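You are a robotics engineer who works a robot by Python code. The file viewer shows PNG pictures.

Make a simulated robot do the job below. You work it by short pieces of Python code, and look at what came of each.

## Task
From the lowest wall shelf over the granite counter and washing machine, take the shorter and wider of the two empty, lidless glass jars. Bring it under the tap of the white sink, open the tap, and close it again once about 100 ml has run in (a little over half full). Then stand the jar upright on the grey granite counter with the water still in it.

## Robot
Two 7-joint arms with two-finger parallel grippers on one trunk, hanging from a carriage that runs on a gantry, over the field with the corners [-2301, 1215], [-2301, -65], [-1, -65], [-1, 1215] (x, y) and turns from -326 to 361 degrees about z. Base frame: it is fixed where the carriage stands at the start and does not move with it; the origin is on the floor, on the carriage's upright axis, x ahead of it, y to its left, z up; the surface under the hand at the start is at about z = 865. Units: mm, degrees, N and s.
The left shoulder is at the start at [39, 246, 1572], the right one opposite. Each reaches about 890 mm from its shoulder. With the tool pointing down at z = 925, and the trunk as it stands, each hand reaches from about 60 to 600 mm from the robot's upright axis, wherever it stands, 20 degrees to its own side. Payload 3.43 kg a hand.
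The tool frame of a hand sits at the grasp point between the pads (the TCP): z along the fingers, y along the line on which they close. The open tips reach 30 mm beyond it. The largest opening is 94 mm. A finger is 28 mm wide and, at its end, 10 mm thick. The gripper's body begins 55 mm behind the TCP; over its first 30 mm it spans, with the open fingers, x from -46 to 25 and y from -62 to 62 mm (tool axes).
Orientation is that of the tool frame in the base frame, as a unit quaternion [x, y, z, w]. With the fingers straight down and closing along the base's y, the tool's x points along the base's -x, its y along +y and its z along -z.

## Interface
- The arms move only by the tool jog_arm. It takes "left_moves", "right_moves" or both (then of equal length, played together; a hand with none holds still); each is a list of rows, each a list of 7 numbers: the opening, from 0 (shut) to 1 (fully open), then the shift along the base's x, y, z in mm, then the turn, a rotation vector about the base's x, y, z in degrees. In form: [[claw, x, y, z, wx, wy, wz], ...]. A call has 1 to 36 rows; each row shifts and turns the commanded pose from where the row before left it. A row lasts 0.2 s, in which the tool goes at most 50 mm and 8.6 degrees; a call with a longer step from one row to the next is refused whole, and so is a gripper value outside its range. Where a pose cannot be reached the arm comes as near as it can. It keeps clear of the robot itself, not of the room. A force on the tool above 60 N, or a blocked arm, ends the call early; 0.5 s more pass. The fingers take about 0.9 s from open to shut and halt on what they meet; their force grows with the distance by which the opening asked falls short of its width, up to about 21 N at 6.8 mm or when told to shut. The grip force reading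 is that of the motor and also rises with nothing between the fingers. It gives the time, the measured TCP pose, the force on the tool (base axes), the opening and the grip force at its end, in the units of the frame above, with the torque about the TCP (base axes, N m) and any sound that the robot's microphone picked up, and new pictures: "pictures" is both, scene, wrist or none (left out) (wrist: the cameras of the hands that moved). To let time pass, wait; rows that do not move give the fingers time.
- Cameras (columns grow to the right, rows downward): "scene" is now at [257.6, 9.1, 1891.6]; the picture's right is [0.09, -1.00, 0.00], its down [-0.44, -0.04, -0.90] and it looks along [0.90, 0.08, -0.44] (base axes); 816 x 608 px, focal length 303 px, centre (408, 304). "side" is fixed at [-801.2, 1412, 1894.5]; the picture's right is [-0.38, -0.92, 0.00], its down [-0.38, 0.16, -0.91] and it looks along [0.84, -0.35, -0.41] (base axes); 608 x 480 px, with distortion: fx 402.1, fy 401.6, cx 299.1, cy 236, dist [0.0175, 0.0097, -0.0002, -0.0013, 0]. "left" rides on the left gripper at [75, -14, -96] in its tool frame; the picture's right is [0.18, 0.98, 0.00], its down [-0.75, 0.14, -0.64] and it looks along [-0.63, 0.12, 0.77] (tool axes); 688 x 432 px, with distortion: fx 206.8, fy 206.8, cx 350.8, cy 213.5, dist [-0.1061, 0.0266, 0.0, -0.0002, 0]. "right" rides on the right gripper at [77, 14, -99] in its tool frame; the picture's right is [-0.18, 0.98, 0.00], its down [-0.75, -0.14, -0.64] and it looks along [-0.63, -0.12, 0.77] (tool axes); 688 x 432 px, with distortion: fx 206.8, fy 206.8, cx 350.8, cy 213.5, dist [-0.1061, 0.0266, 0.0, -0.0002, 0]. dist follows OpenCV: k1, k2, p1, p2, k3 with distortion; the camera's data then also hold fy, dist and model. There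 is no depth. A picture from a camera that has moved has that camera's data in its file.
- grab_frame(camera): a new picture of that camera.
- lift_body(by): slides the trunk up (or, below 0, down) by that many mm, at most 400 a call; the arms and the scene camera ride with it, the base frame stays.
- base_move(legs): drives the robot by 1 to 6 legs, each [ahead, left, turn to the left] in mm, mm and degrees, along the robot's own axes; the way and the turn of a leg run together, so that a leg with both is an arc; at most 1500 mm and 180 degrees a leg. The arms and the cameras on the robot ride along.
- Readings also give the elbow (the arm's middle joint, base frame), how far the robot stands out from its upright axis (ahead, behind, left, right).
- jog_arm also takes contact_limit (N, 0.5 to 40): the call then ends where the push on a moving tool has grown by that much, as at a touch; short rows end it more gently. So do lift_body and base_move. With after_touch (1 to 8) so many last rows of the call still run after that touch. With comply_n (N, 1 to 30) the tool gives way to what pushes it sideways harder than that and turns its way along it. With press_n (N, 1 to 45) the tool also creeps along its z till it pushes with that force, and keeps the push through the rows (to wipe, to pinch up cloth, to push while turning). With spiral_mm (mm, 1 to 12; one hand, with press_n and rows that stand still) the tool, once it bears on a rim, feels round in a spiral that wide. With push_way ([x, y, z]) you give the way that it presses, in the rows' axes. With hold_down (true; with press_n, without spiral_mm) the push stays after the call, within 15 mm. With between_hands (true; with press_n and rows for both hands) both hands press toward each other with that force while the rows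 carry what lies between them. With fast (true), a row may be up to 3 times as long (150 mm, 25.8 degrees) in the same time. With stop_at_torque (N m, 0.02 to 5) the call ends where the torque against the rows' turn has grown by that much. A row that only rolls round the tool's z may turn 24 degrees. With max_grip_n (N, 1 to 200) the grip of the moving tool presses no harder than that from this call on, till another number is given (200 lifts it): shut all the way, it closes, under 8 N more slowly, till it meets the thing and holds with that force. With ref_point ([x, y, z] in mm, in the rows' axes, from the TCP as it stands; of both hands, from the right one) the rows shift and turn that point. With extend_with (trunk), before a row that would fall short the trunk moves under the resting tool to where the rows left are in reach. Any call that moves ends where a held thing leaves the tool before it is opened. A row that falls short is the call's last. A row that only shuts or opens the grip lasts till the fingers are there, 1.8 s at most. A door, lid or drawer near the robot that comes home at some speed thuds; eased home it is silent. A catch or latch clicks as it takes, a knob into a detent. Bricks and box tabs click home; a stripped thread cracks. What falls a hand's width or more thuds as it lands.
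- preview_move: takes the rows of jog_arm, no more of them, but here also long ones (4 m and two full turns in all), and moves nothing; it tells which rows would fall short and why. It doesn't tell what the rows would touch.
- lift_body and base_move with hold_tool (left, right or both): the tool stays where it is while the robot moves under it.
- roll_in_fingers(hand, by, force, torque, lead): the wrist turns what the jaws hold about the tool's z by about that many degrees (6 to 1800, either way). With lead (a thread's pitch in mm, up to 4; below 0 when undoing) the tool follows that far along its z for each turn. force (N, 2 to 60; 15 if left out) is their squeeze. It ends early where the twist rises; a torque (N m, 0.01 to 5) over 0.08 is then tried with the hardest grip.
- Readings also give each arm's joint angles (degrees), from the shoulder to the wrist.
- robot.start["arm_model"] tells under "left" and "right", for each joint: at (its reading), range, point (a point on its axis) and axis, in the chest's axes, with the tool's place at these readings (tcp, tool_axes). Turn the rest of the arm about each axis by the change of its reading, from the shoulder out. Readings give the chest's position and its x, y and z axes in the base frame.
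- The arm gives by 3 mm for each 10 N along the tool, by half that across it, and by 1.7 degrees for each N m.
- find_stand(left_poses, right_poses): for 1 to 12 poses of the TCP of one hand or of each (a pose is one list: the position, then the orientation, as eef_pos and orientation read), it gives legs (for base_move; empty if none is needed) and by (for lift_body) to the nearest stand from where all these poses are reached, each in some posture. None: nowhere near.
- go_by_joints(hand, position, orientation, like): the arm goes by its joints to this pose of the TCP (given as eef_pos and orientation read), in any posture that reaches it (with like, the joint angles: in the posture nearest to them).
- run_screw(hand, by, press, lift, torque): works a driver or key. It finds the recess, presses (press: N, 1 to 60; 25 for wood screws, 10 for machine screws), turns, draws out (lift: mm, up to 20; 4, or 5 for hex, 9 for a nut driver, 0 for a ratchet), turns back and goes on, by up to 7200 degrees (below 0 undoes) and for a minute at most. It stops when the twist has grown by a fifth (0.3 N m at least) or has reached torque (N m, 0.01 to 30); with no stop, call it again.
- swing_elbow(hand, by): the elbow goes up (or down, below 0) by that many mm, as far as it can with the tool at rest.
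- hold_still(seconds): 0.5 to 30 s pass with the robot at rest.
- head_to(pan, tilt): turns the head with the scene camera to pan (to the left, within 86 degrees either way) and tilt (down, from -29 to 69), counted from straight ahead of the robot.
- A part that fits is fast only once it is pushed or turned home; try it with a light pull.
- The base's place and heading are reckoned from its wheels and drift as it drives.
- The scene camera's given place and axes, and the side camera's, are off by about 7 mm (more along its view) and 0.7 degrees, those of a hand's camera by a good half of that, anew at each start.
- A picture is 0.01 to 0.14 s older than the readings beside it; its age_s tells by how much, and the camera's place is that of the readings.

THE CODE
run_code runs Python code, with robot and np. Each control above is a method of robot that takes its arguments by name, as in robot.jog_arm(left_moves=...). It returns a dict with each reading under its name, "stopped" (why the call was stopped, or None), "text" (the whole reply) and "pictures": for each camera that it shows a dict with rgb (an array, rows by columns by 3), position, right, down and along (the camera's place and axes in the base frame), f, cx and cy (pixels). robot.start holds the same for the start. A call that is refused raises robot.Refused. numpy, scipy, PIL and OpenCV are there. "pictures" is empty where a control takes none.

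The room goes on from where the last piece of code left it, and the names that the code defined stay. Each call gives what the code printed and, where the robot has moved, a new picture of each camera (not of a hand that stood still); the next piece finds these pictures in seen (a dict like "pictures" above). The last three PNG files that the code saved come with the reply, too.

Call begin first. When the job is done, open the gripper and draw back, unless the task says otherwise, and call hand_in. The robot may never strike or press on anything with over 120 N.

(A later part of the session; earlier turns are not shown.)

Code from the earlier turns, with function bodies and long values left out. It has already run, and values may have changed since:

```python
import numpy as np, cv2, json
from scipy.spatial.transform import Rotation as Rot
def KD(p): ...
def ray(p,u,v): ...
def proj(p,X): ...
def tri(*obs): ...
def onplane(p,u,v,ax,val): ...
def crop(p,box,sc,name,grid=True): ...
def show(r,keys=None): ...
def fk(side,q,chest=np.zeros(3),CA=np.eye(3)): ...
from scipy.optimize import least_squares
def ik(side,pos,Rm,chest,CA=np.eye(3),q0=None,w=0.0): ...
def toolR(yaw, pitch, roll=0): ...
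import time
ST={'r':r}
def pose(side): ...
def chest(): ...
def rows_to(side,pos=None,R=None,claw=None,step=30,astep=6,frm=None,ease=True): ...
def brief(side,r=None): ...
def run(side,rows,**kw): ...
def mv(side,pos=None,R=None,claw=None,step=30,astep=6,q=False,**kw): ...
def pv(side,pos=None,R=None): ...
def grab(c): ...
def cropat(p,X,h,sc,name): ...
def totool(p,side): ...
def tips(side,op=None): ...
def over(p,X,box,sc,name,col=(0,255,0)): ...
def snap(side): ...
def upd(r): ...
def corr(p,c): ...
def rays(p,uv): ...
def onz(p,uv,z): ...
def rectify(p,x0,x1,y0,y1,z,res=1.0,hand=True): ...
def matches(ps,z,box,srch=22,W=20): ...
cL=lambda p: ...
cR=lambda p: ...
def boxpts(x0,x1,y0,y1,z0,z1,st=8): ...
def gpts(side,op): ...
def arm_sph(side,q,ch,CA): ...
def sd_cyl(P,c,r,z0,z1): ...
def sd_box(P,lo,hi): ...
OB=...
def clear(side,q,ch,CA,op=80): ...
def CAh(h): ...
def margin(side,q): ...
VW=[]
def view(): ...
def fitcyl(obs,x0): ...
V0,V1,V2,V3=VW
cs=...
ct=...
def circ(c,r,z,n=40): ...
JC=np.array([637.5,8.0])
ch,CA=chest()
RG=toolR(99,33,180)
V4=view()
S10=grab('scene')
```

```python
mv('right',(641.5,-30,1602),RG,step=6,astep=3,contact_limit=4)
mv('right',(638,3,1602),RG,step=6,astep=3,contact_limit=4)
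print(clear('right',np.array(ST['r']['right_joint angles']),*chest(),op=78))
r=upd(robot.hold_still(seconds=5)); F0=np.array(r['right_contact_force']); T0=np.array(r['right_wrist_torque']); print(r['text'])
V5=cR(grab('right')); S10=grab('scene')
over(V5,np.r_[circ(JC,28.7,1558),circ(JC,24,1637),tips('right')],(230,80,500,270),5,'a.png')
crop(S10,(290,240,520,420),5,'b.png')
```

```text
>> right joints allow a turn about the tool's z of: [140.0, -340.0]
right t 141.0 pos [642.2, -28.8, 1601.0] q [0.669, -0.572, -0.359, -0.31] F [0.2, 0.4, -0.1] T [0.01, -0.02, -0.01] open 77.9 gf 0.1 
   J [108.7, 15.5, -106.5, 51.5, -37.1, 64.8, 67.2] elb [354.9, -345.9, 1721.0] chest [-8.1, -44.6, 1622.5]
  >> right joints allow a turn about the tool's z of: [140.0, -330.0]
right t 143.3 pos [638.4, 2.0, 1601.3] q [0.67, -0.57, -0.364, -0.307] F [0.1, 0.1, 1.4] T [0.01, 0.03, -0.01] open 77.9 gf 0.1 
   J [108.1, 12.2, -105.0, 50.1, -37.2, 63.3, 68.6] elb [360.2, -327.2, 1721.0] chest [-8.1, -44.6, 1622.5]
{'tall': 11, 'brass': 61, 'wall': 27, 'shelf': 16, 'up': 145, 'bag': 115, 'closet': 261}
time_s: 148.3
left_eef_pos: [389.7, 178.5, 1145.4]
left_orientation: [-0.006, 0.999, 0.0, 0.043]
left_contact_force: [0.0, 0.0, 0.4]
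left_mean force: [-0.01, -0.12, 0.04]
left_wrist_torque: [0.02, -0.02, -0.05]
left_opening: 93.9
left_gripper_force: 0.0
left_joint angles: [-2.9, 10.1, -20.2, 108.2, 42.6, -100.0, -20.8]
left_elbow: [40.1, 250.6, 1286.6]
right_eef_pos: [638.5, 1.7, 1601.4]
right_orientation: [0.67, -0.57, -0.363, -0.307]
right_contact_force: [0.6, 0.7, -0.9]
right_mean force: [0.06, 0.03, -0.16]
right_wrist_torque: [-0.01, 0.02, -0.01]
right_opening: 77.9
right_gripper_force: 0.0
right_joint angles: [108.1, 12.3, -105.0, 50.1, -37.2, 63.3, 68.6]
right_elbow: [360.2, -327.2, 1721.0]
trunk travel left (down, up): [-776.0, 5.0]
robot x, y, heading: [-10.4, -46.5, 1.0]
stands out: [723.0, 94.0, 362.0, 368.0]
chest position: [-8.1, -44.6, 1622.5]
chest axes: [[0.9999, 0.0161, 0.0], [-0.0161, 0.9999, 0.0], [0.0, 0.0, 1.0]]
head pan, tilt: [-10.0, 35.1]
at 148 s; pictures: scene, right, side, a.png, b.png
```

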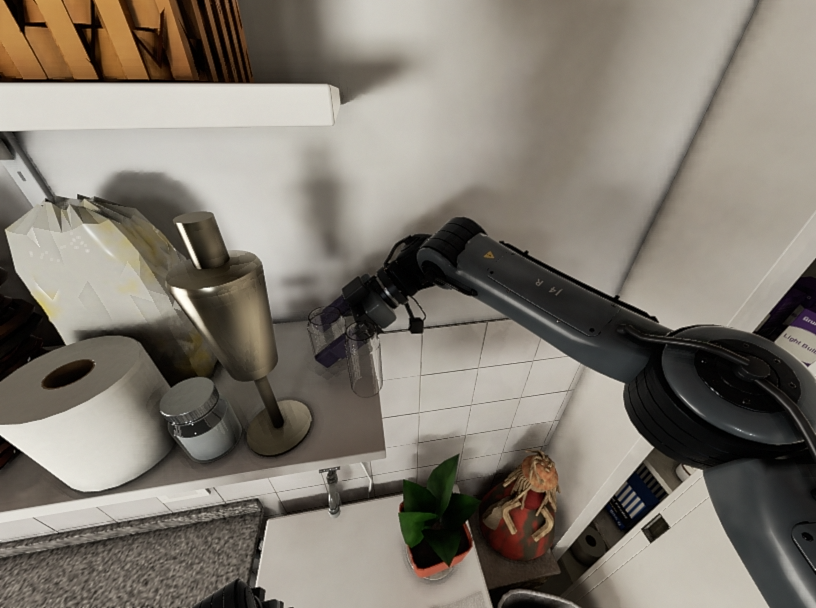

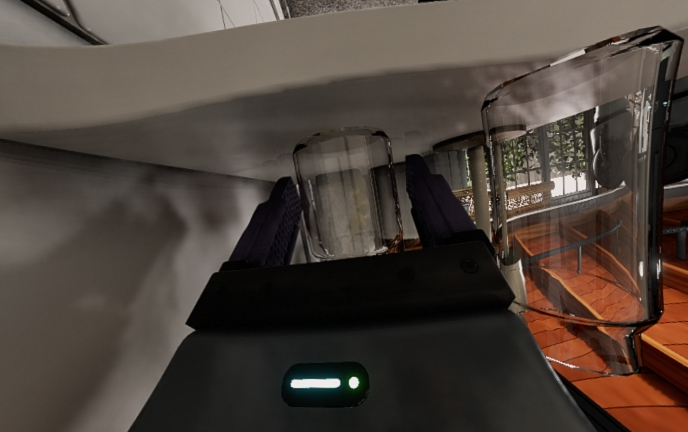

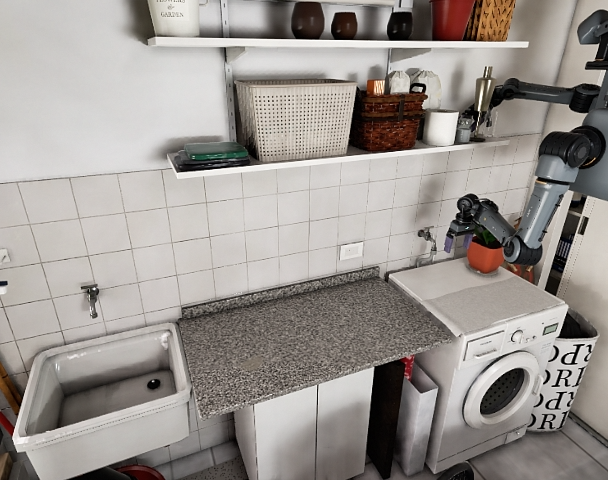

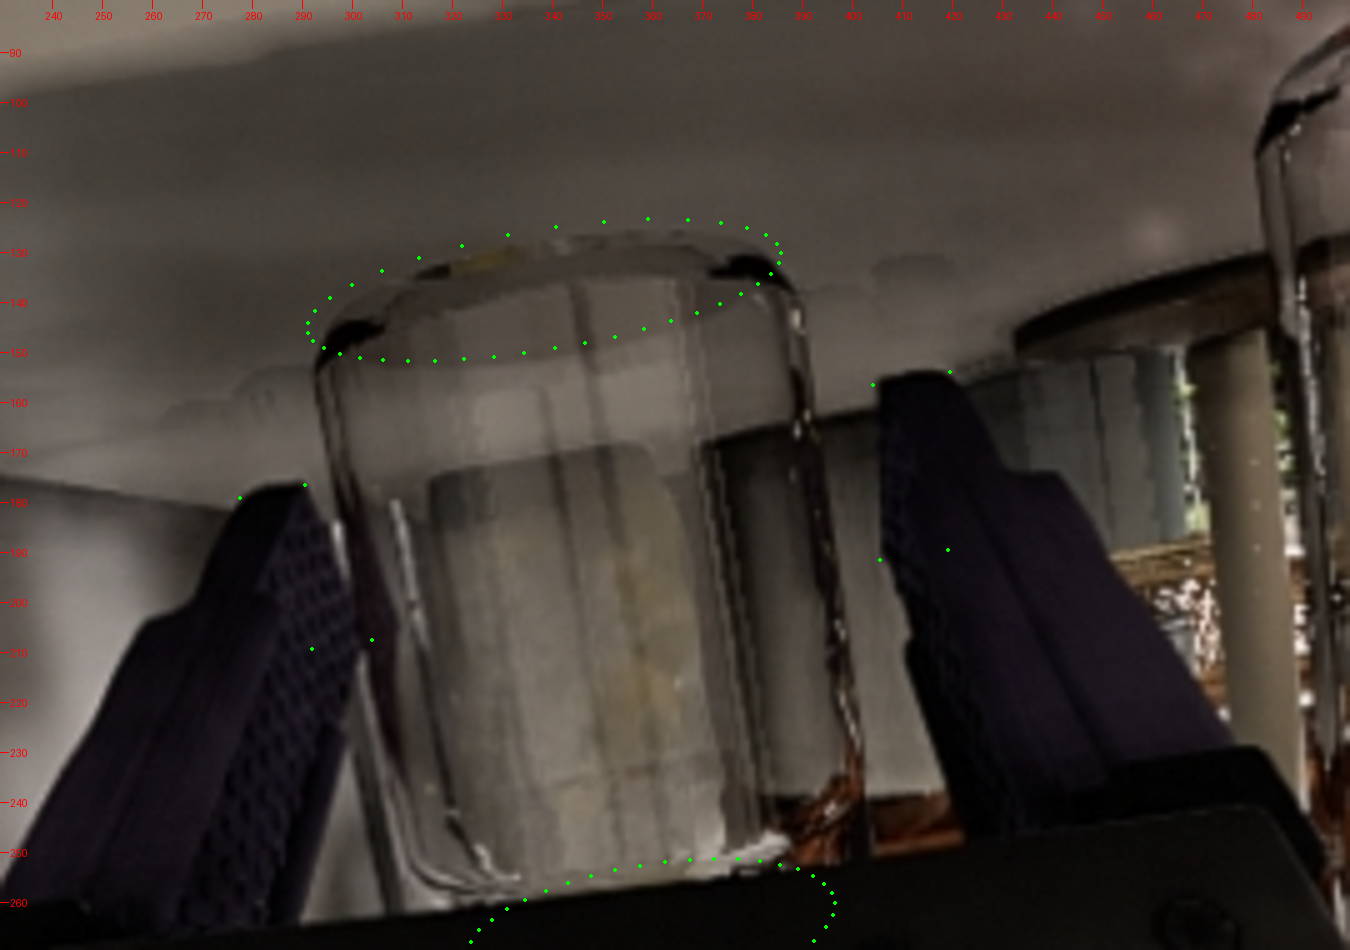

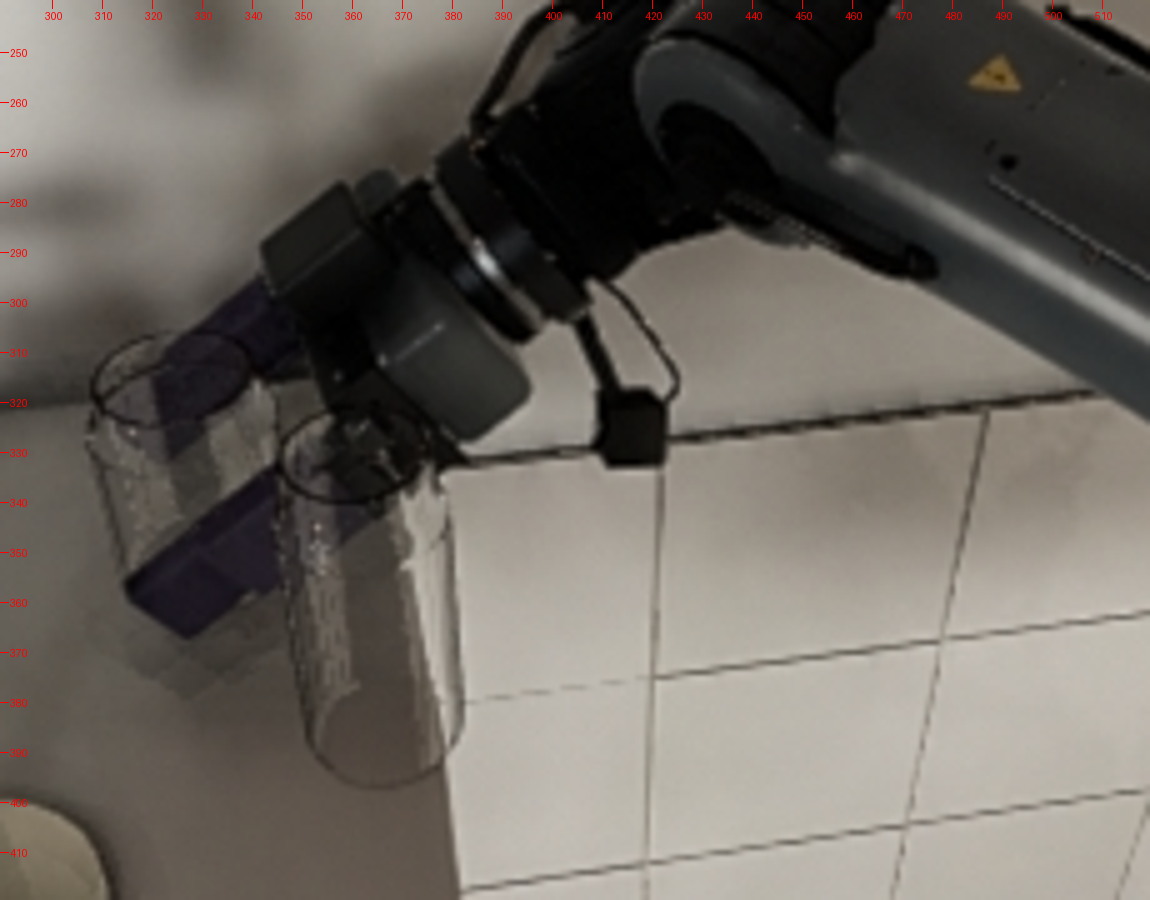

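```python
rows=[[c,0,0,0,0,0,0] for c in (0.77,0.72,0.68,0.64,0.60,0.55,0.5,0.4,0.0,0.0)]
r=run('right',rows); brief('right')
tG,RGm=pose('right')
JB=RGm.T@(np.r_[JC[0]-0.5,JC[1],1557.]-tG); JU=RGm.T@np.array([0,0,1.]); print('jar bottom in tool',JB,JU)
mv('right',tG+np.array([1,0,12]),None,step=4)
r=upd(robot.hold_still(seconds=4)); print(r['right_mean force'],r['right_opening'])
V6=cR(grab('right')); S10=grab('scene')
t,R=pose('right')
def jarpts(t,R,hs=(0,80),rs=(28.7,24)):
    b=t+R@JB; u=R@JU; e1=np.cross(u,[1,0,0]);e1/=np.linalg.norm(e1);e2=np.cross(u,e1);a=np.linspace(0,2*np.pi,40)[:,None]
    return np.concatenate([b+u*h+r_*(np.cos(a)*e1+np.sin(a)*e2) for h,r_ in zip(hs,rs)])
over(V6,jarpts(t,R),(230,80,500,270),5,'a.png')
crop(S10,(290,240,520,420),5,'b.png')
```

```text
>> right joints allow a turn about the tool's z of: [140.0, -330.0]
right t 151.5 pos [638.5, 1.7, 1601.4] q [0.67, -0.57, -0.363, -0.307] F [-0.5, -0.6, 1.3] T [0.04, 0.02, -0.01] open 63.6 gf 19.7 
   J [108.1, 12.3, -105.0, 50.1, -37.1, 63.3, 68.6] elb [360.2, -327.2, 1721.0] chest [-8.1, -44.6, 1622.5]
jar bottom in tool [33.60477267  0.35417546 29.73035172] [-0.83655225  0.00244044 -0.54788171]
  >> right joints allow a turn about the tool's z of: [140.0, -330.0]
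right t 153.4 pos [638.2, 1.7, 1613.5] q [0.67, -0.57, -0.363, -0.307] F [-0.4, -0.1, -1.1] T [-0.01, 0.0, -0.01] open 63.6 gf 19.9 
   J [109.8, 12.1, -107.2, 50.0, -33.2, 65.1, 72.6] elb [356.7, -327.6, 1727.0] chest [-9.2, -45.3, 1620.8]
[-0.05, -0.09, -1.16] 63.6
at 157 s; pictures: scene, right, side, a.png, b.png
```

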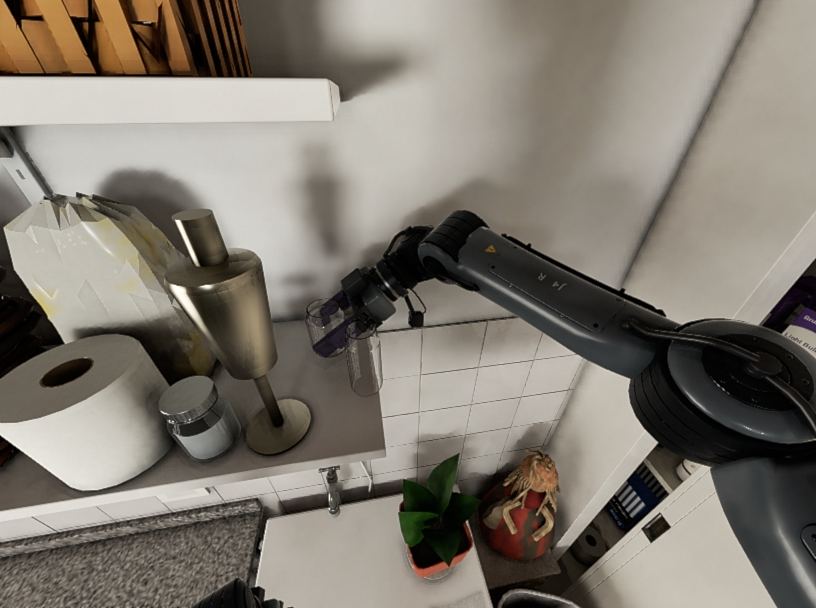

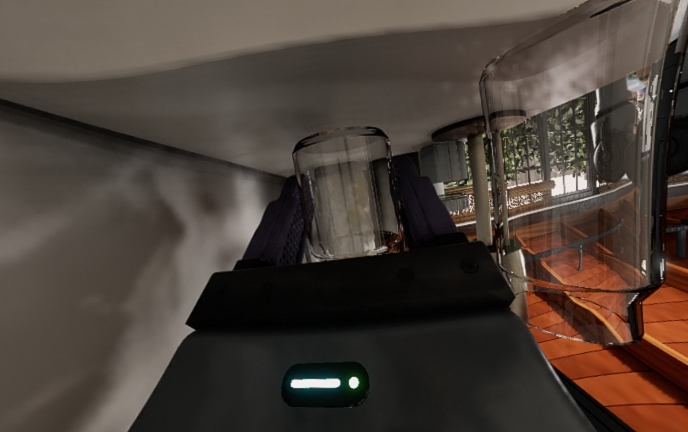

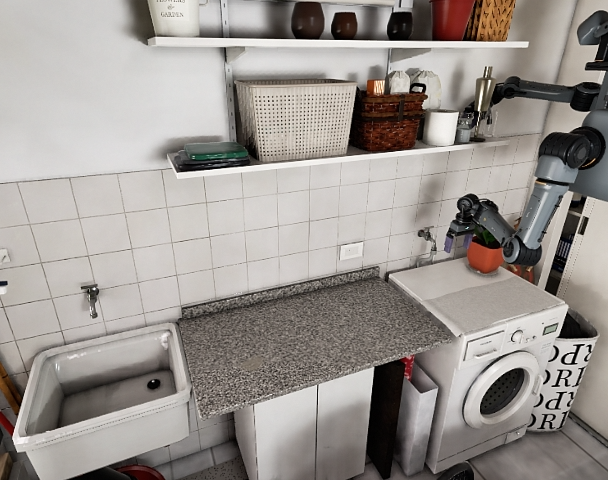

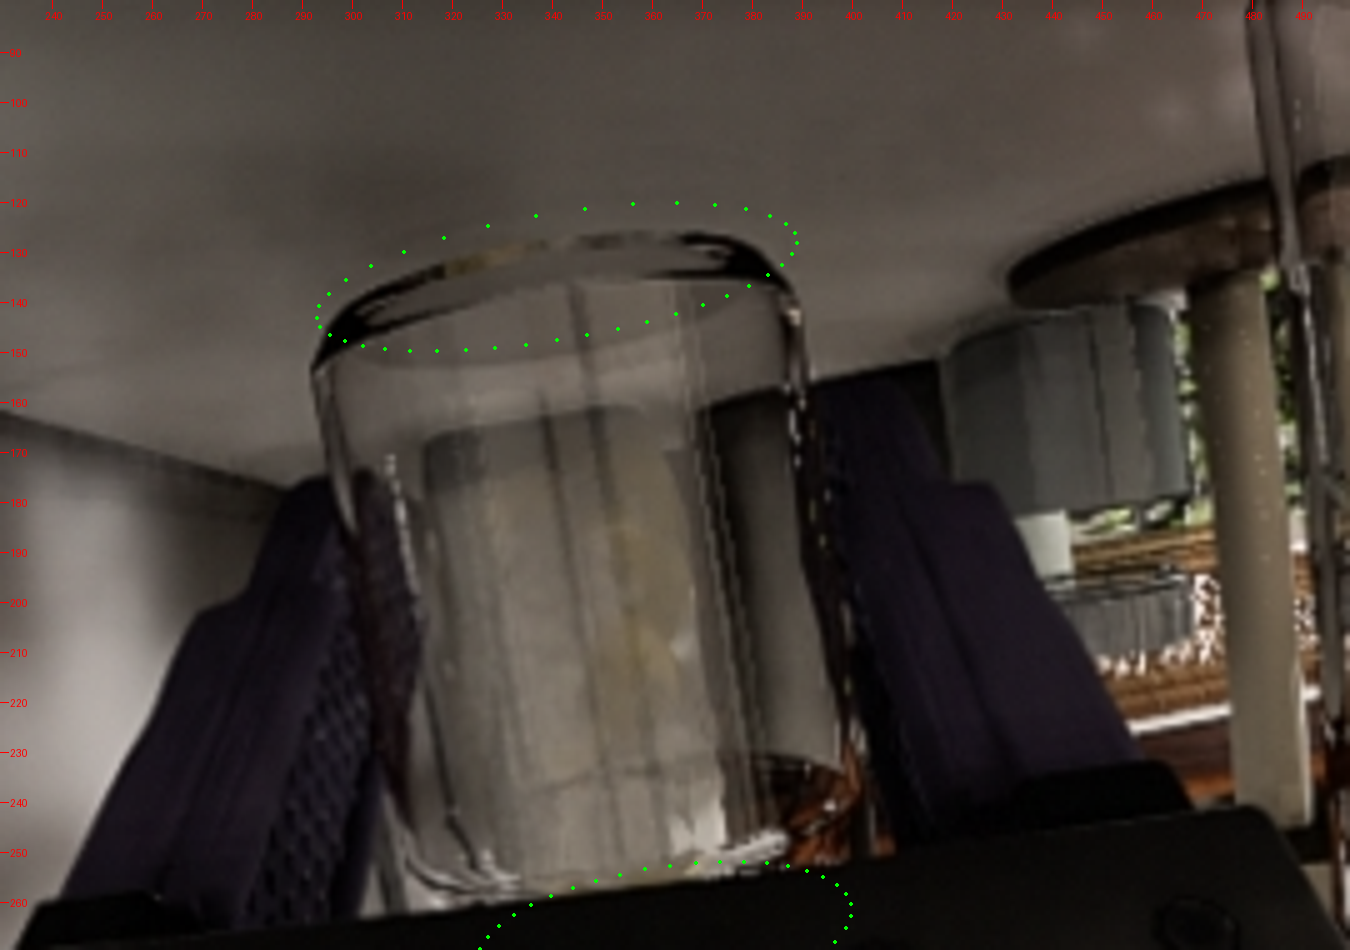

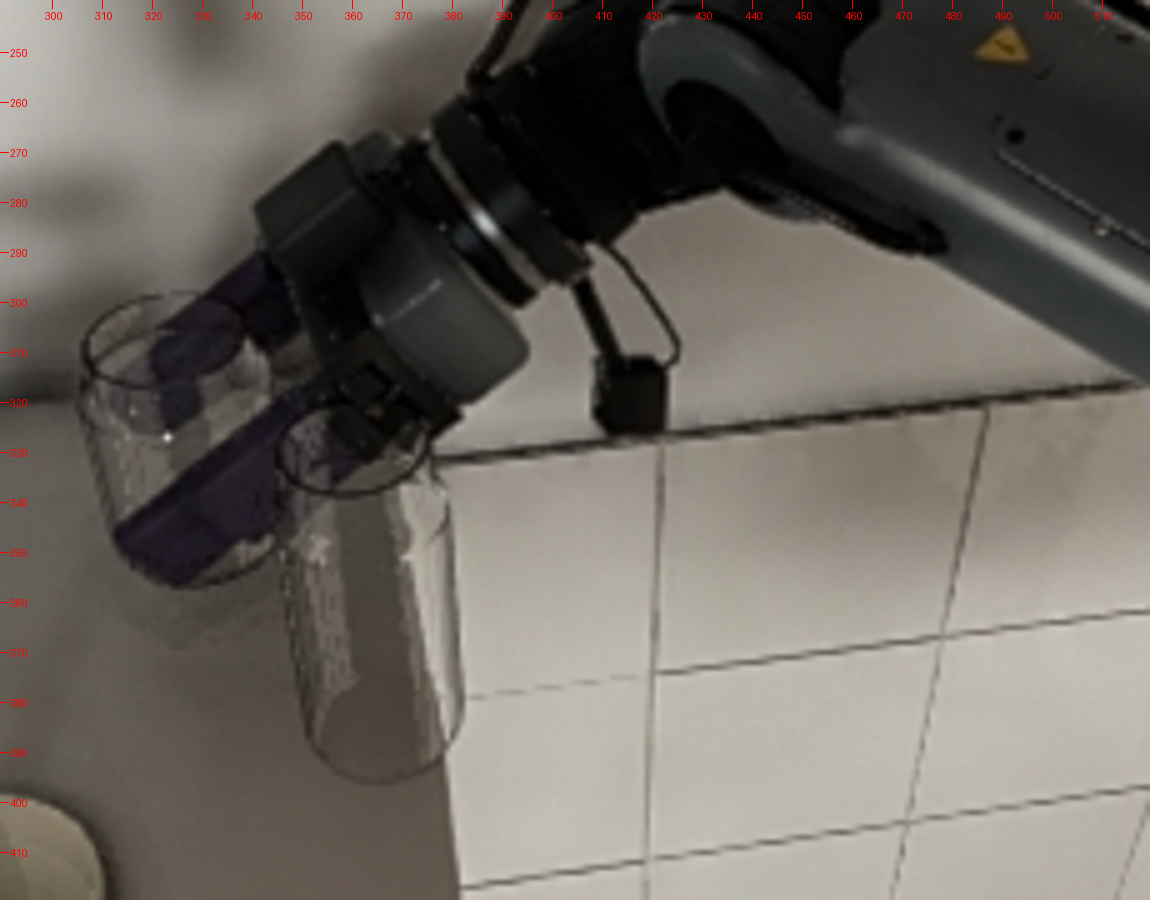

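```python
mv('right',(643,-40,1616),None,step=7,contact_limit=5)
mv('right',(645,-90,1618),None,step=7,contact_limit=5)
mv('right',(640,-165,1620),None,step=12)
print(clear('right',np.array(ST['r']['right_joint angles']),*chest(),op=64))
```

```text
>> right joints allow a turn about the tool's z of: [140.0, -330.0]
right t 159.9 pos [642.2, -40.1, 1615.3] q [0.67, -0.57, -0.363, -0.307] F [-0.2, -0.1, -0.9] T [0.0, -0.03, 0.01] open 63.6 gf 20.3 
   J [110.8, 15.8, -109.1, 50.9, -34.0, 68.1, 70.2] elb [352.7, -346.4, 1729.7] chest [-9.2, -45.3, 1620.8]
  >> right joints allow a turn about the tool's z of: [140.0, -330.0]
right t 162.7 pos [647.2, -89.4, 1619.2] q [0.67, -0.57, -0.363, -0.307] F [1.0, 0.7, -1.1] T [-0.02, 0.02, -0.04] open 63.6 gf 20.3 
   J [112.3, 19.9, -111.9, 51.4, -34.6, 72.0, 67.5] elb [344.5, -371.5, 1731.8] chest [-9.2, -45.3, 1620.8]
  >> right joints allow a turn about the tool's z of: [150.0, -330.0]
right t 165.1 pos [638.7, -164.8, 1619.5] q [0.67, -0.57, -0.363, -0.307] F [-0.7, 0.4, -1.2] T [0.01, 0.03, 0.0] open 63.6 gf 19.8 
   J [115.1, 27.4, -116.6, 55.0, -35.9, 76.4, 62.8] elb [330.4, -415.7, 1738.7] chest [-9.2, -45.3, 1620.8]
{'tall': 78, 'brass': 195, 'wall': 25, 'shelf': 87, 'up': 240, 'bag': 280, 'closet': 171}
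at 165 s; pictures: scene, right, side
```

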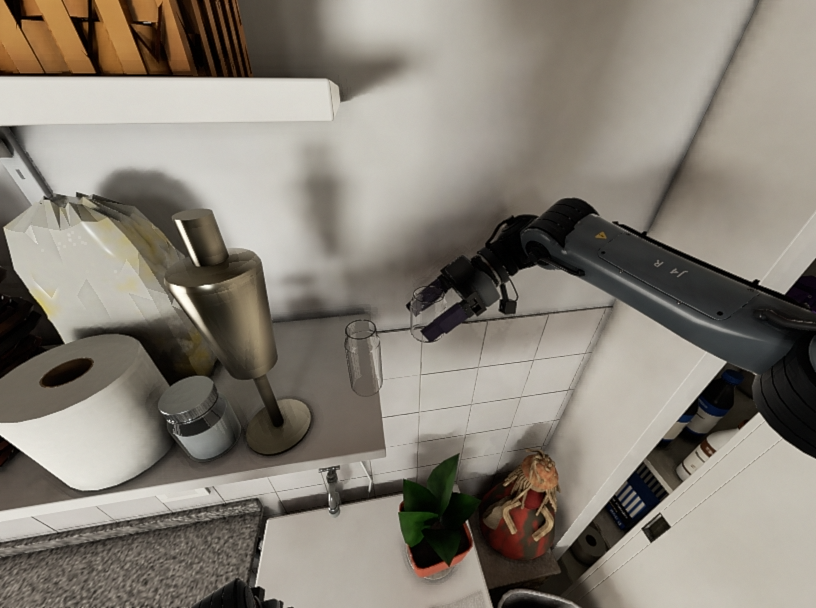

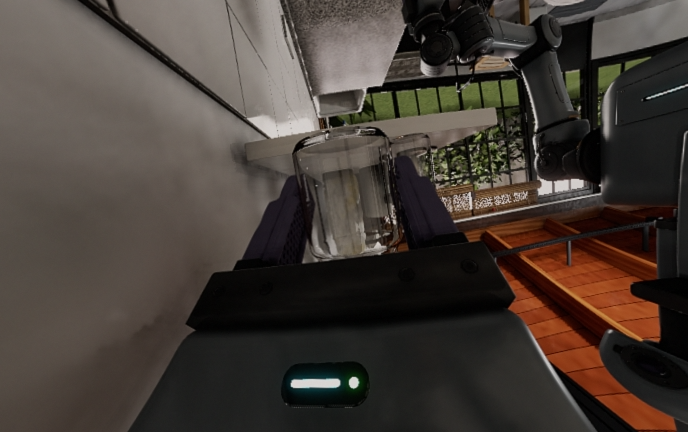

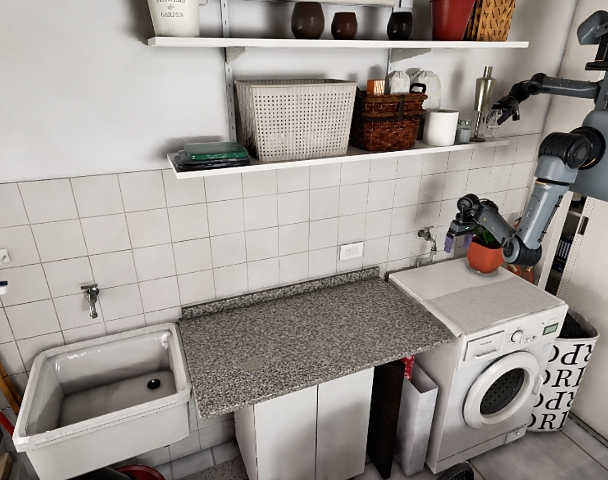

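```python
upd(robot.base_move(legs=[[-430,0,0]])); brief('right')
BAR=np.array([686,1641,1101.]); OUT=np.array([628.5,1639.3,1002.])
def jar_tcp(axis_xy,zbot,Rm): return np.r_[axis_xy,zbot]-Rm@JB
def RJ(yaw): return Rot.from_euler('z',yaw-99,degrees=True).as_matrix()@RGm
def bar_pose(th,pitch=40,depth=18,yaw0=0):
    Rm=toolR(yaw0+th,pitch,180); return BAR-Rm[:,2]*depth,Rm
t0=time.time()
for h in (25,35,45):
  for cz in (1200,1300,1400):
    ch0=np.array([-8,1205,cz]); out=[]
    for yaw in (45,60,75):
        Rm=RJ(yaw); q,e=ik('right',jar_tcp(OUT[:2],880,Rm),Rm,ch0,CAh(h),q0=np.array([55,10,-20,45,0,-30,0.]),w=0.01); out.append((yaw,round(e),q.round().astype(int).tolist()))
    o2=[]
    for th in (0,45,90):
        p,Rm=bar_pose(th); q,e=ik('left',p,Rm,ch0,CAh(h),q0=np.array([60,0,0,50,0,-60,0.]),w=0.01); o2.append((th,round(e),q.round().astype(int).tolist()))
    print(h,cz,'\n  R',out,'\n  L',o2)
print(time.time()-t0)
```

```text
right t 167.9 pos [210.1, -166.2, 1620.1] q [0.673, -0.567, -0.365, -0.305] F [0.2, -0.2, -0.5] T [-0.01, -0.03, -0.03] open 63.6 gf 20.3 
   J [115.1, 27.3, -116.6, 54.9, -35.8, 76.4, 62.8] elb [-98.1, -420.8, 1740.6] chest [-437.4, -54.8, 1621.1]
25 1200 
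  R [(45, 0, [58, -9, -53, 46, -10, -41, 49]), (60, 0, [55, -10, -35, 43, -21, -33, 29]), (75, 0, [65, -11, -29, 25, -37, -20, 20])] 
  L [(0, 0, [62, -12, 11, 60, -16, -75, -8]), (45, 0, [70, -7, -35, 49, 29, -78, 19]), (90, 51, [89, -18, -50, 10, 0, -89, 86])]
25 1300 
  R [(45, 0, [57, -20, -45, 18, 1, -22, 34]), (60, 0, [68, -18, -102, 11, -12, 4, 88]), (75, 12, [69, -16, -127, 10, 0, 22, 106])] 
  L [(0, 0, [53, -10, 8, 59, -19, -65, -6]), (45, 0, [61, -10, -32, 45, 36, -66, 14]), (90, 53, [81, -18, -53, 10, 0, -84, 92])]
25 1400 
  R [(45, 43, [55, -19, -78, 10, 0, -12, 67]), (60, 43, [61, -17, -124, 10, 0, 3, 107]), (75, 54, [61, -14, -117, 10, 0, 17, 91])] 
  L [(0, 0, [49, -7, 5, 51, -19, -52, -6]), (45, 0, [57, -12, -30, 36, 32, -53, 20]), (90, 66, [74, -17, -57, 10, 0, -78, 98])]
35 1200 
  R [(45, 0, [43, -5, -30, 63, 5, -50, 19]), (60, 0, [42, -6, -15, 63, -16, -46, 11]), (75, 0, [49, -3, -11, 53, -39, -39, 14])] 
  L [(0, 0, [72, -18, 6, 39, -16, -64, -7]), (45, 0, [82, -20, -37, 24, 2, -66, 45]), (90, 92, [84, -20, -52, 25, -6, -90, 90])]
35 1300 
  R [(45, 0, [41, -7, -31, 49, 7, -35, 18]), (60, 0, [42, -4, -23, 48, -13, -30, 15]), (75, 0, [49, -3, -16, 36, -31, -23, 7])] 
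  L [(0, 0, [64, -16, 1, 37, -19, -54, -4]), (45, 0, [75, -20, -43, 21, 3, -58, 50]), (90, 93, [77, -20, -56, 23, -5, -85, 95])]
35 1400 
  R [(45, 7, [56, -12, -83, 10, 1, -13, 77]), (60, 7, [58, -8, -97, 10, -2, 3, 84]), (75, 18, [60, -6, -109, 10, 0, 18, 88])] 
  L [(0, 0, [64, -15, -1, 21, -16, -38, -8]), (45, 13, [71, -20, -54, 14, -3, -47, 65]), (90, 104, [71, -20, -61, 21, -4, -78, 100])]
45 1200 
  R [(45, 0, [34, 1, -19, 77, 11, -55, 9]), (60, 0, [34, 1, -7, 76, -18, -52, 13]), (75, 0, [40, 8, -5, 68, -44, -42, 23])] 
  L [(0, 29, [85, -20, -17, 16, -36, -40, 23]), (45, 51, [82, -20, -50, 33, -25, -60, 75]), (90, 145, [78, -20, -56, 40, -10, -89, 93])]
45 1300 
  R [(45, 0, [32, 1, -21, 65, 10, -41, 13]), (60, 0, [32, 3, -12, 65, -13, -37, 13]), (75, 0, [37, 8, -10, 56, -34, -29, 15])] 
  L [(0, 28, [77, -20, -21, 16, -31, -34, 19]), (45, 48, [75, -20, -58, 31, -18, -55, 75]), (90, 142, [72, -20, -61, 37, -9, -84, 98])]
45 1400 
  R [(45, 0, [35, -1, -23, 43, 10, -23, 17]), (60, 0, [35, 2, -15, 43, -9, -19, 9]), (75, 0, [43, 5, -14, 30, -27, -11, 5])] 
  L [(0, 40, [68, -20, -23, 15, -24, -27, 13]), (45, 58, [68, -20, -66, 27, -12, -48, 76]), (90, 150, [67, -20, -66, 34, -8, -78, 103])]
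18.626086235046387
at 168 s; pictures: scene, right, left, side
```

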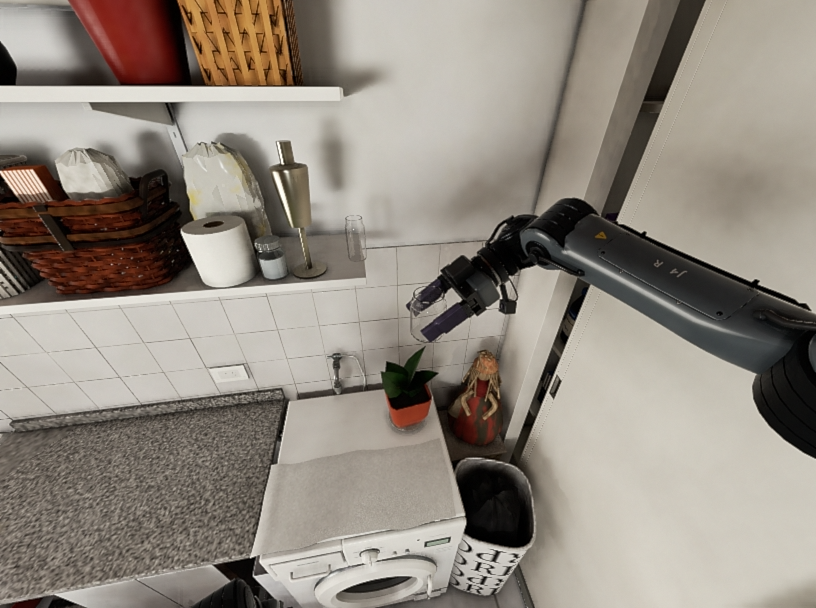

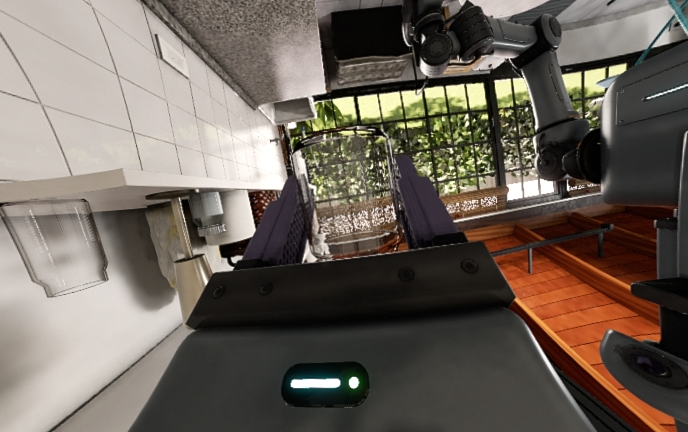

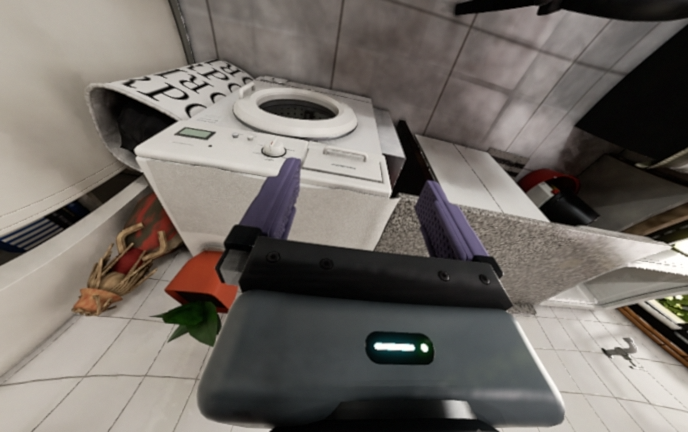

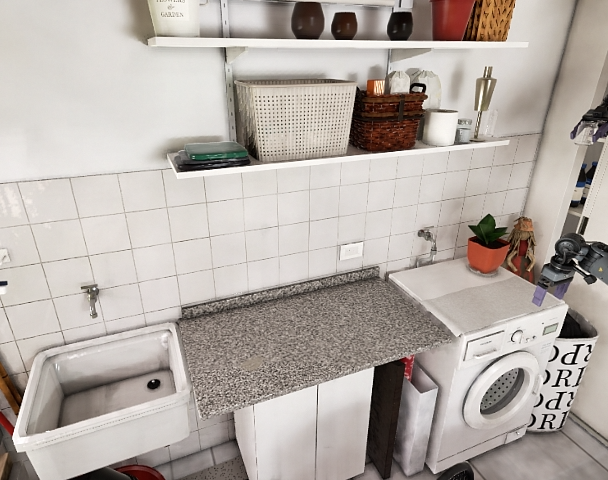

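```python
upd(robot.base_move(legs=[[0,600,0]]))
ch,CA=chest()
pv('right',ch+np.array([620,-120,-230]),RJ(30))
mv('right',ch+np.array([620,-120,-230]),RJ(30),step=25,astep=5)
mv('left',ch+np.array([560,260,-120]),toolR(-10,45,180),step=30,astep=5)
```

```text
every row is in reach
  >> right joints allow a turn about the tool's z of: [80.0, -290.0]
right t 176.0 pos [169.6, 433.0, 1388.6] q [-0.23, 0.849, 0.124, 0.459] F [-0.7, 0.2, -0.8] T [0.02, -0.01, -0.04] open 63.6 gf 20.3 
   J [87.5, 49.8, -102.4, 107.8, -21.3, -26.7, 101.2] elb [-159.0, 74.6, 1604.7] chest [-451.4, 554.7, 1622.1]
  >> left hand out of reach, approached as far as the arm can: row 5 (row 5: the arm would meet the robot's body; short by 17.0 mm and 2.0 degrees)
  >> left joints allow a turn about the tool's z of: [0.0, -200.0]
left t 178.4 pos [-18.0, 785.9, 1223.9] q [0.014, 0.993, -0.006, 0.121] F [-0.6, 0.5, 0.0] T [0.0, 0.01, -0.02] open 93.9 gf 0.0 
   J [-2.8, -5.6, 3.6, 118.5, -15.9, -102.0, 8.1] elb [-400.1, 770.4, 1284.5] chest [-451.1, 554.0, 1620.5]
at 178 s; pictures: scene, right, left, side
```

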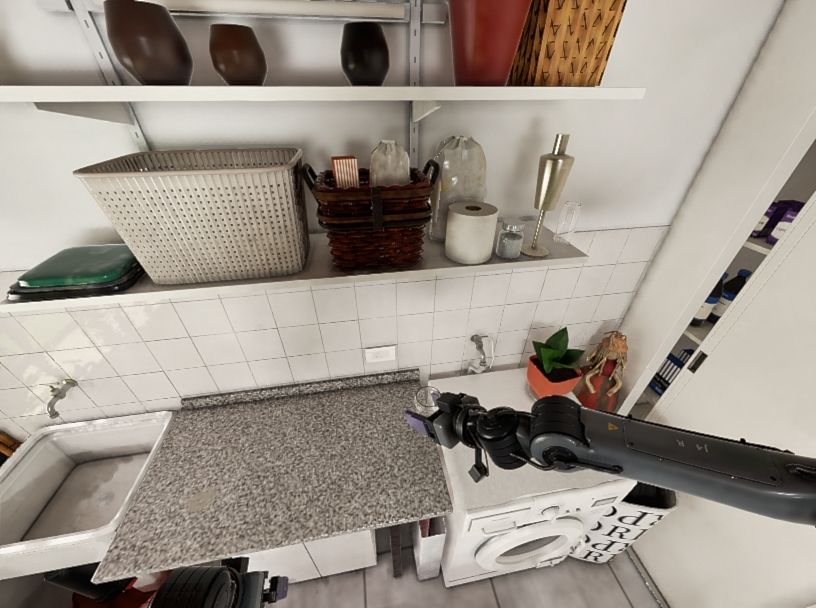

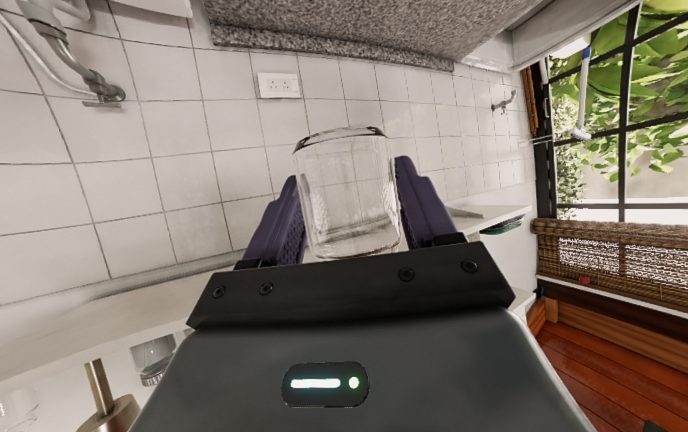

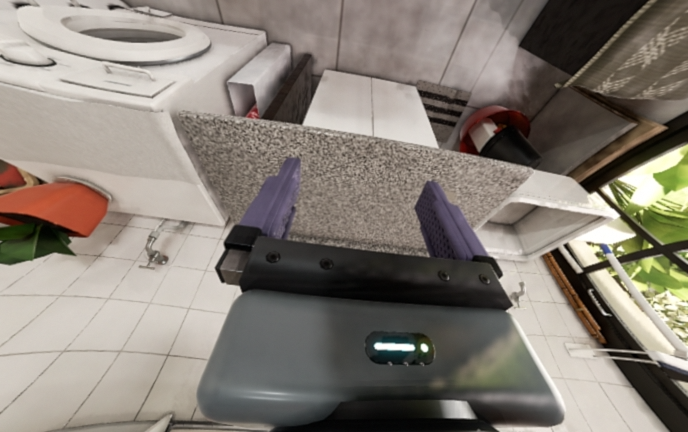

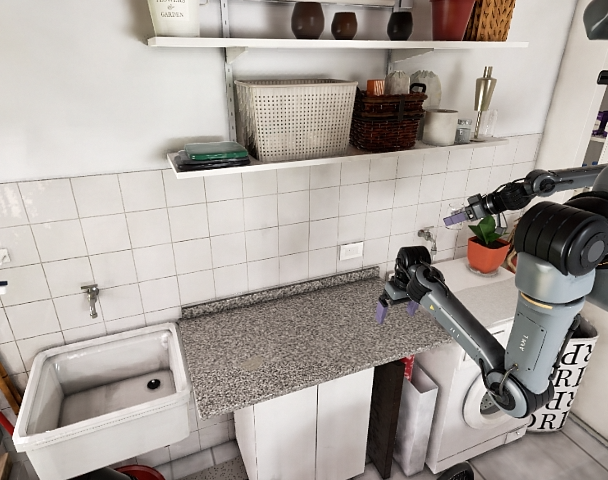

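```python
ch,CA=chest()
mv('left',ch+np.array([600,250,-340]),toolR(-10,45,180),step=30,astep=5)
pv('left',ch+np.array([640,260,-120]),toolR(-15,40,180))
mv('left',ch+np.array([640,260,-120]),toolR(-15,40,180),step=30,astep=5)
upd(robot.swing_elbow(hand='right',by=-280)); brief('right')
```

```text
>> left joints allow a turn about the tool's z of: [270.0, 0.0]
left t 180.9 pos [150.5, 802.0, 1280.9] q [0.081, 0.92, -0.036, 0.381] F [0.0, -0.5, 0.3] T [0.0, -0.03, 0.0] open 93.9 gf 0.1 
   J [12.8, -10.6, 15.3, 103.1, -22.1, -71.3, -5.4] elb [-310.2, 751.8, 1299.5] chest [-451.0, 554.0, 1620.6]
every row is in reach
  >> left joints allow a turn about the tool's z of: [290.0, -70.0]
left t 186.1 pos [189.6, 813.8, 1499.3] q [0.116, 0.899, -0.055, 0.418] F [-0.9, 0.0, 0.8] T [0.0, -0.02, 0.04] open 93.9 gf 0.1 
   J [69.5, 51.3, -51.1, 101.6, -66.6, -29.3, 105.5] elb [-194.0, 1055.6, 1558.8] chest [-451.4, 553.5, 1623.2]
right t 189.0 pos [169.7, 433.0, 1389.5] q [-0.229, 0.849, 0.124, 0.459] F [0.6, 0.1, -1.2] T [-0.01, 0.02, 0.0] open 63.6 gf 20.4 
   J [25.0, 7.6, -1.0, 103.8, -63.8, -55.8, 47.3] elb [-235.0, 266.0, 1330.2] chest [-451.9, 554.0, 1621.0]
at 189 s; pictures: scene, left, side
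```

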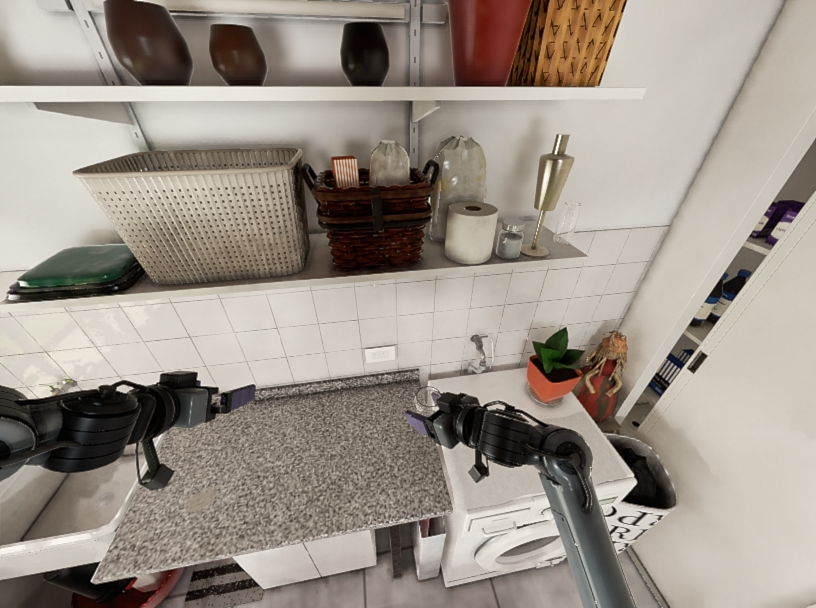

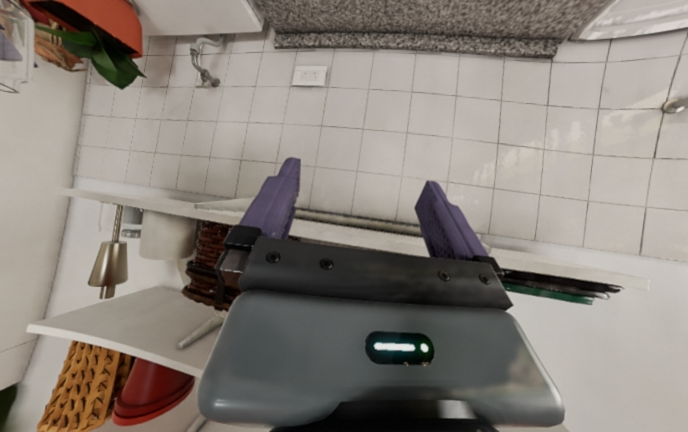

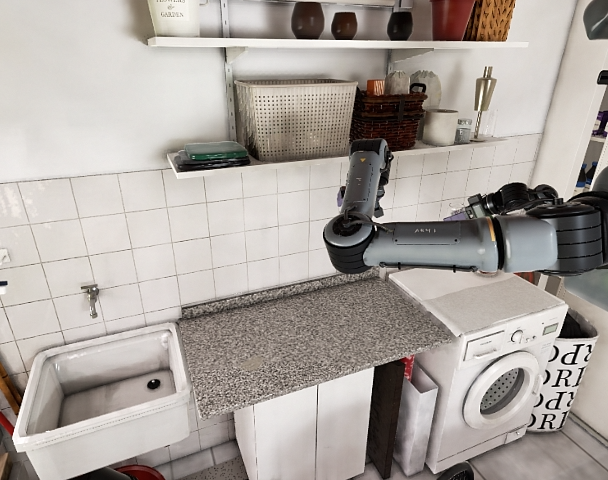

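```python
upd(robot.swing_elbow(hand='left',by=-200)); brief('left')
upd(robot.base_move(legs=[[100,560,0]])); print(ST['r']['robot x, y, heading'])
upd(robot.lift_body(by=-280))
upd(robot.base_move(legs=[[0,0,25]])); print(ST['r']['robot x, y, heading'])
upd(robot.head_to(pan=8,tilt=40)); brief('left');brief('right')
```

```text
>> left hand out of reach, approached as far as the arm can: row 1
left t 190.3 pos [189.5, 813.9, 1499.0] q [0.117, 0.899, -0.056, 0.418] F [-0.1, 0.5, 0.0] T [0.02, 0.03, 0.01] open 93.9 gf 0.0 
   J [55.0, 38.7, -24.1, 99.0, -81.1, -40.9, 97.5] elb [-177.2, 1006.0, 1485.0] chest [-451.9, 554.2, 1621.0]
[-354.5, 1112.1, 0.9]
[-357.9, 1108.2, 25.4]
left t 200.5 pos [118.1, 1613.6, 1218.7] q [-0.077, 0.904, 0.035, 0.42] F [0.2, -0.2, -0.8] T [0.01, 0.02, 0.02] open 93.9 gf 0.0 
   J [55.3, 38.8, -24.4, 98.9, -81.1, -40.7, 97.6] elb [-296.1, 1637.1, 1206.4] chest [-357.9, 1112.2, 1339.5]
right t 200.5 pos [258.2, 1259.4, 1110.7] q [-0.405, 0.782, 0.219, 0.421] F [0.7, -0.7, -0.8] T [0.0, -0.03, 0.02] open 63.6 gf 20.0 
   J [25.1, 7.6, -1.0, 103.7, -64.0, -55.8, 47.5] elb [-44.1, 940.6, 1049.3] chest [-357.9, 1112.2, 1339.5]
at 201 s; pictures: scene, right, left, side
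```

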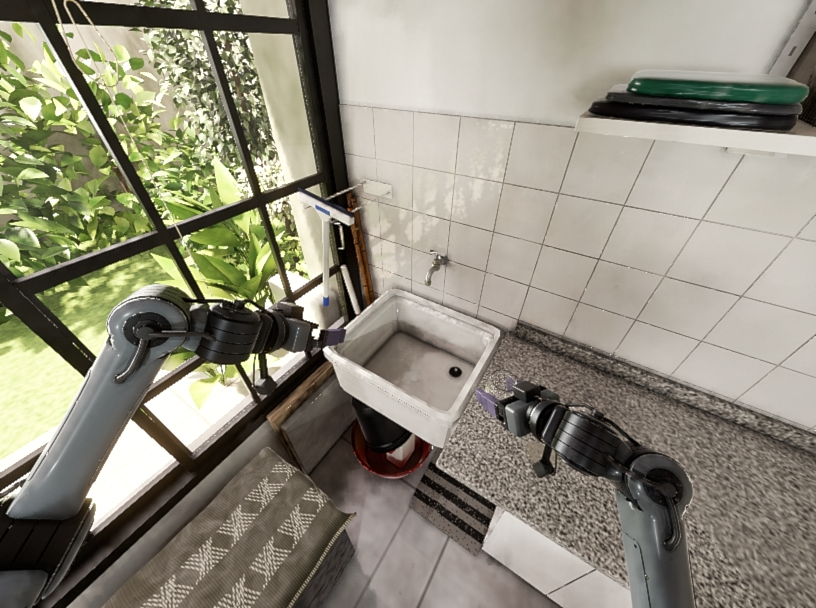

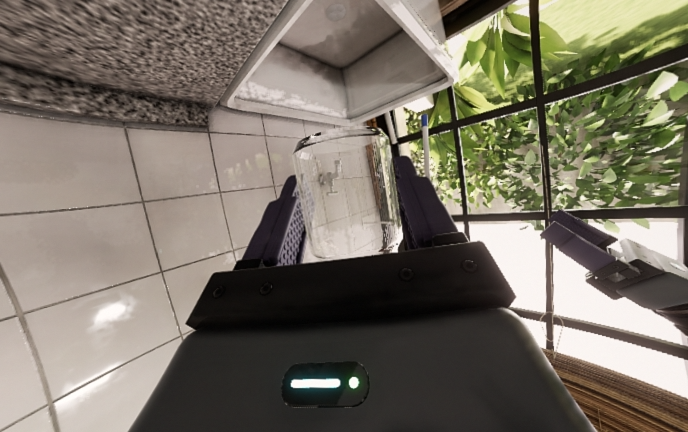

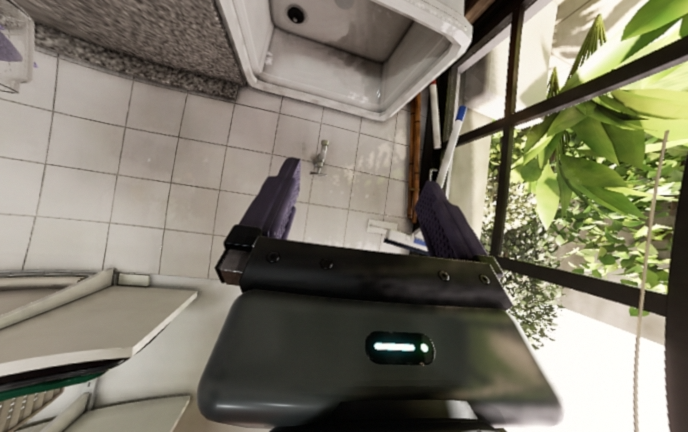

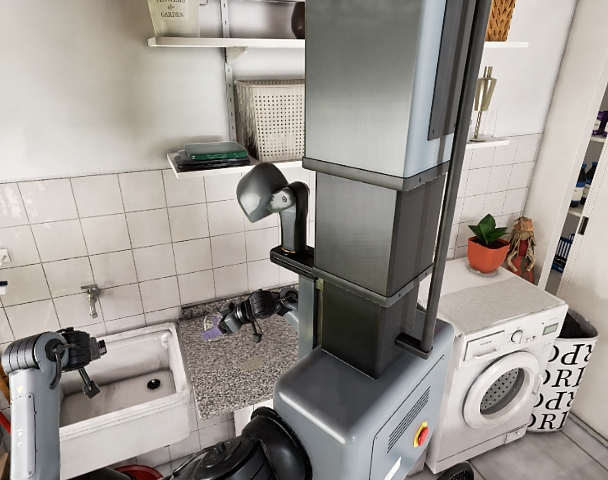

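```python
upd(robot.base_move(legs=[[354,-64,0]])); print(ST['r']['robot x, y, heading'])
mv('right',(560,1510,1060),RJ(55),step=25)
mv('left',(520,1680,1270),toolR(0,45,180),step=25)
upd(robot.lift_body(by=-100)); brief('left');brief('right')
upd(robot.head_to(pan=15,tilt=45))
```

```text
[-12.6, 1207.5, 25.7]
  >> right joints allow a turn about the tool's z of: [40.0, -310.0]
right t 206.2 pos [559.4, 1511.1, 1058.9] q [-0.408, 0.779, 0.221, 0.421] F [-0.6, 0.1, -1.7] T [-0.01, 0.02, -0.02] open 63.6 gf 20.0 
   J [29.3, 3.5, -29.8, 90.1, -22.2, -53.9, 30.1] elb [307.9, 1081.9, 1058.7] chest [-9.2, 1208.0, 1339.6]
  >> left joints allow a turn about the tool's z of: [300.0, -80.0]
left t 208.1 pos [522.2, 1679.5, 1268.8] q [-0.002, 0.923, -0.002, 0.385] F [0.7, 0.9, -0.9] T [0.02, 0.0, 0.02] open 93.9 gf 0.1 
   J [78.7, 36.5, -47.6, 83.0, -78.1, -24.2, 96.0] elb [97.1, 1734.8, 1305.3] chest [-9.6, 1207.3, 1341.3]
left t 209.8 pos [521.5, 1679.8, 1169.8] q [-0.002, 0.923, -0.002, 0.385] F [-0.3, -0.3, -1.2] T [0.02, -0.01, -0.01] open 93.9 gf 0.0 
   J [79.1, 36.6, -47.8, 83.1, -78.2, -24.0, 96.2] elb [96.7, 1734.6, 1207.9] chest [-9.3, 1208.4, 1240.3]
right t 209.8 pos [559.3, 1511.2, 960.8] q [-0.409, 0.779, 0.221, 0.42] F [0.5, 0.1, -0.1] T [0.01, 0.01, 0.01] open 63.6 gf 20.5 
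   J [29.1, 3.4, -29.6, 90.3, -22.2, -54.1, 29.9] elb [306.0, 1082.7, 957.9] chest [-9.3, 1208.4, 1240.3]
at 211 s; pictures: scene, right, left, side
```

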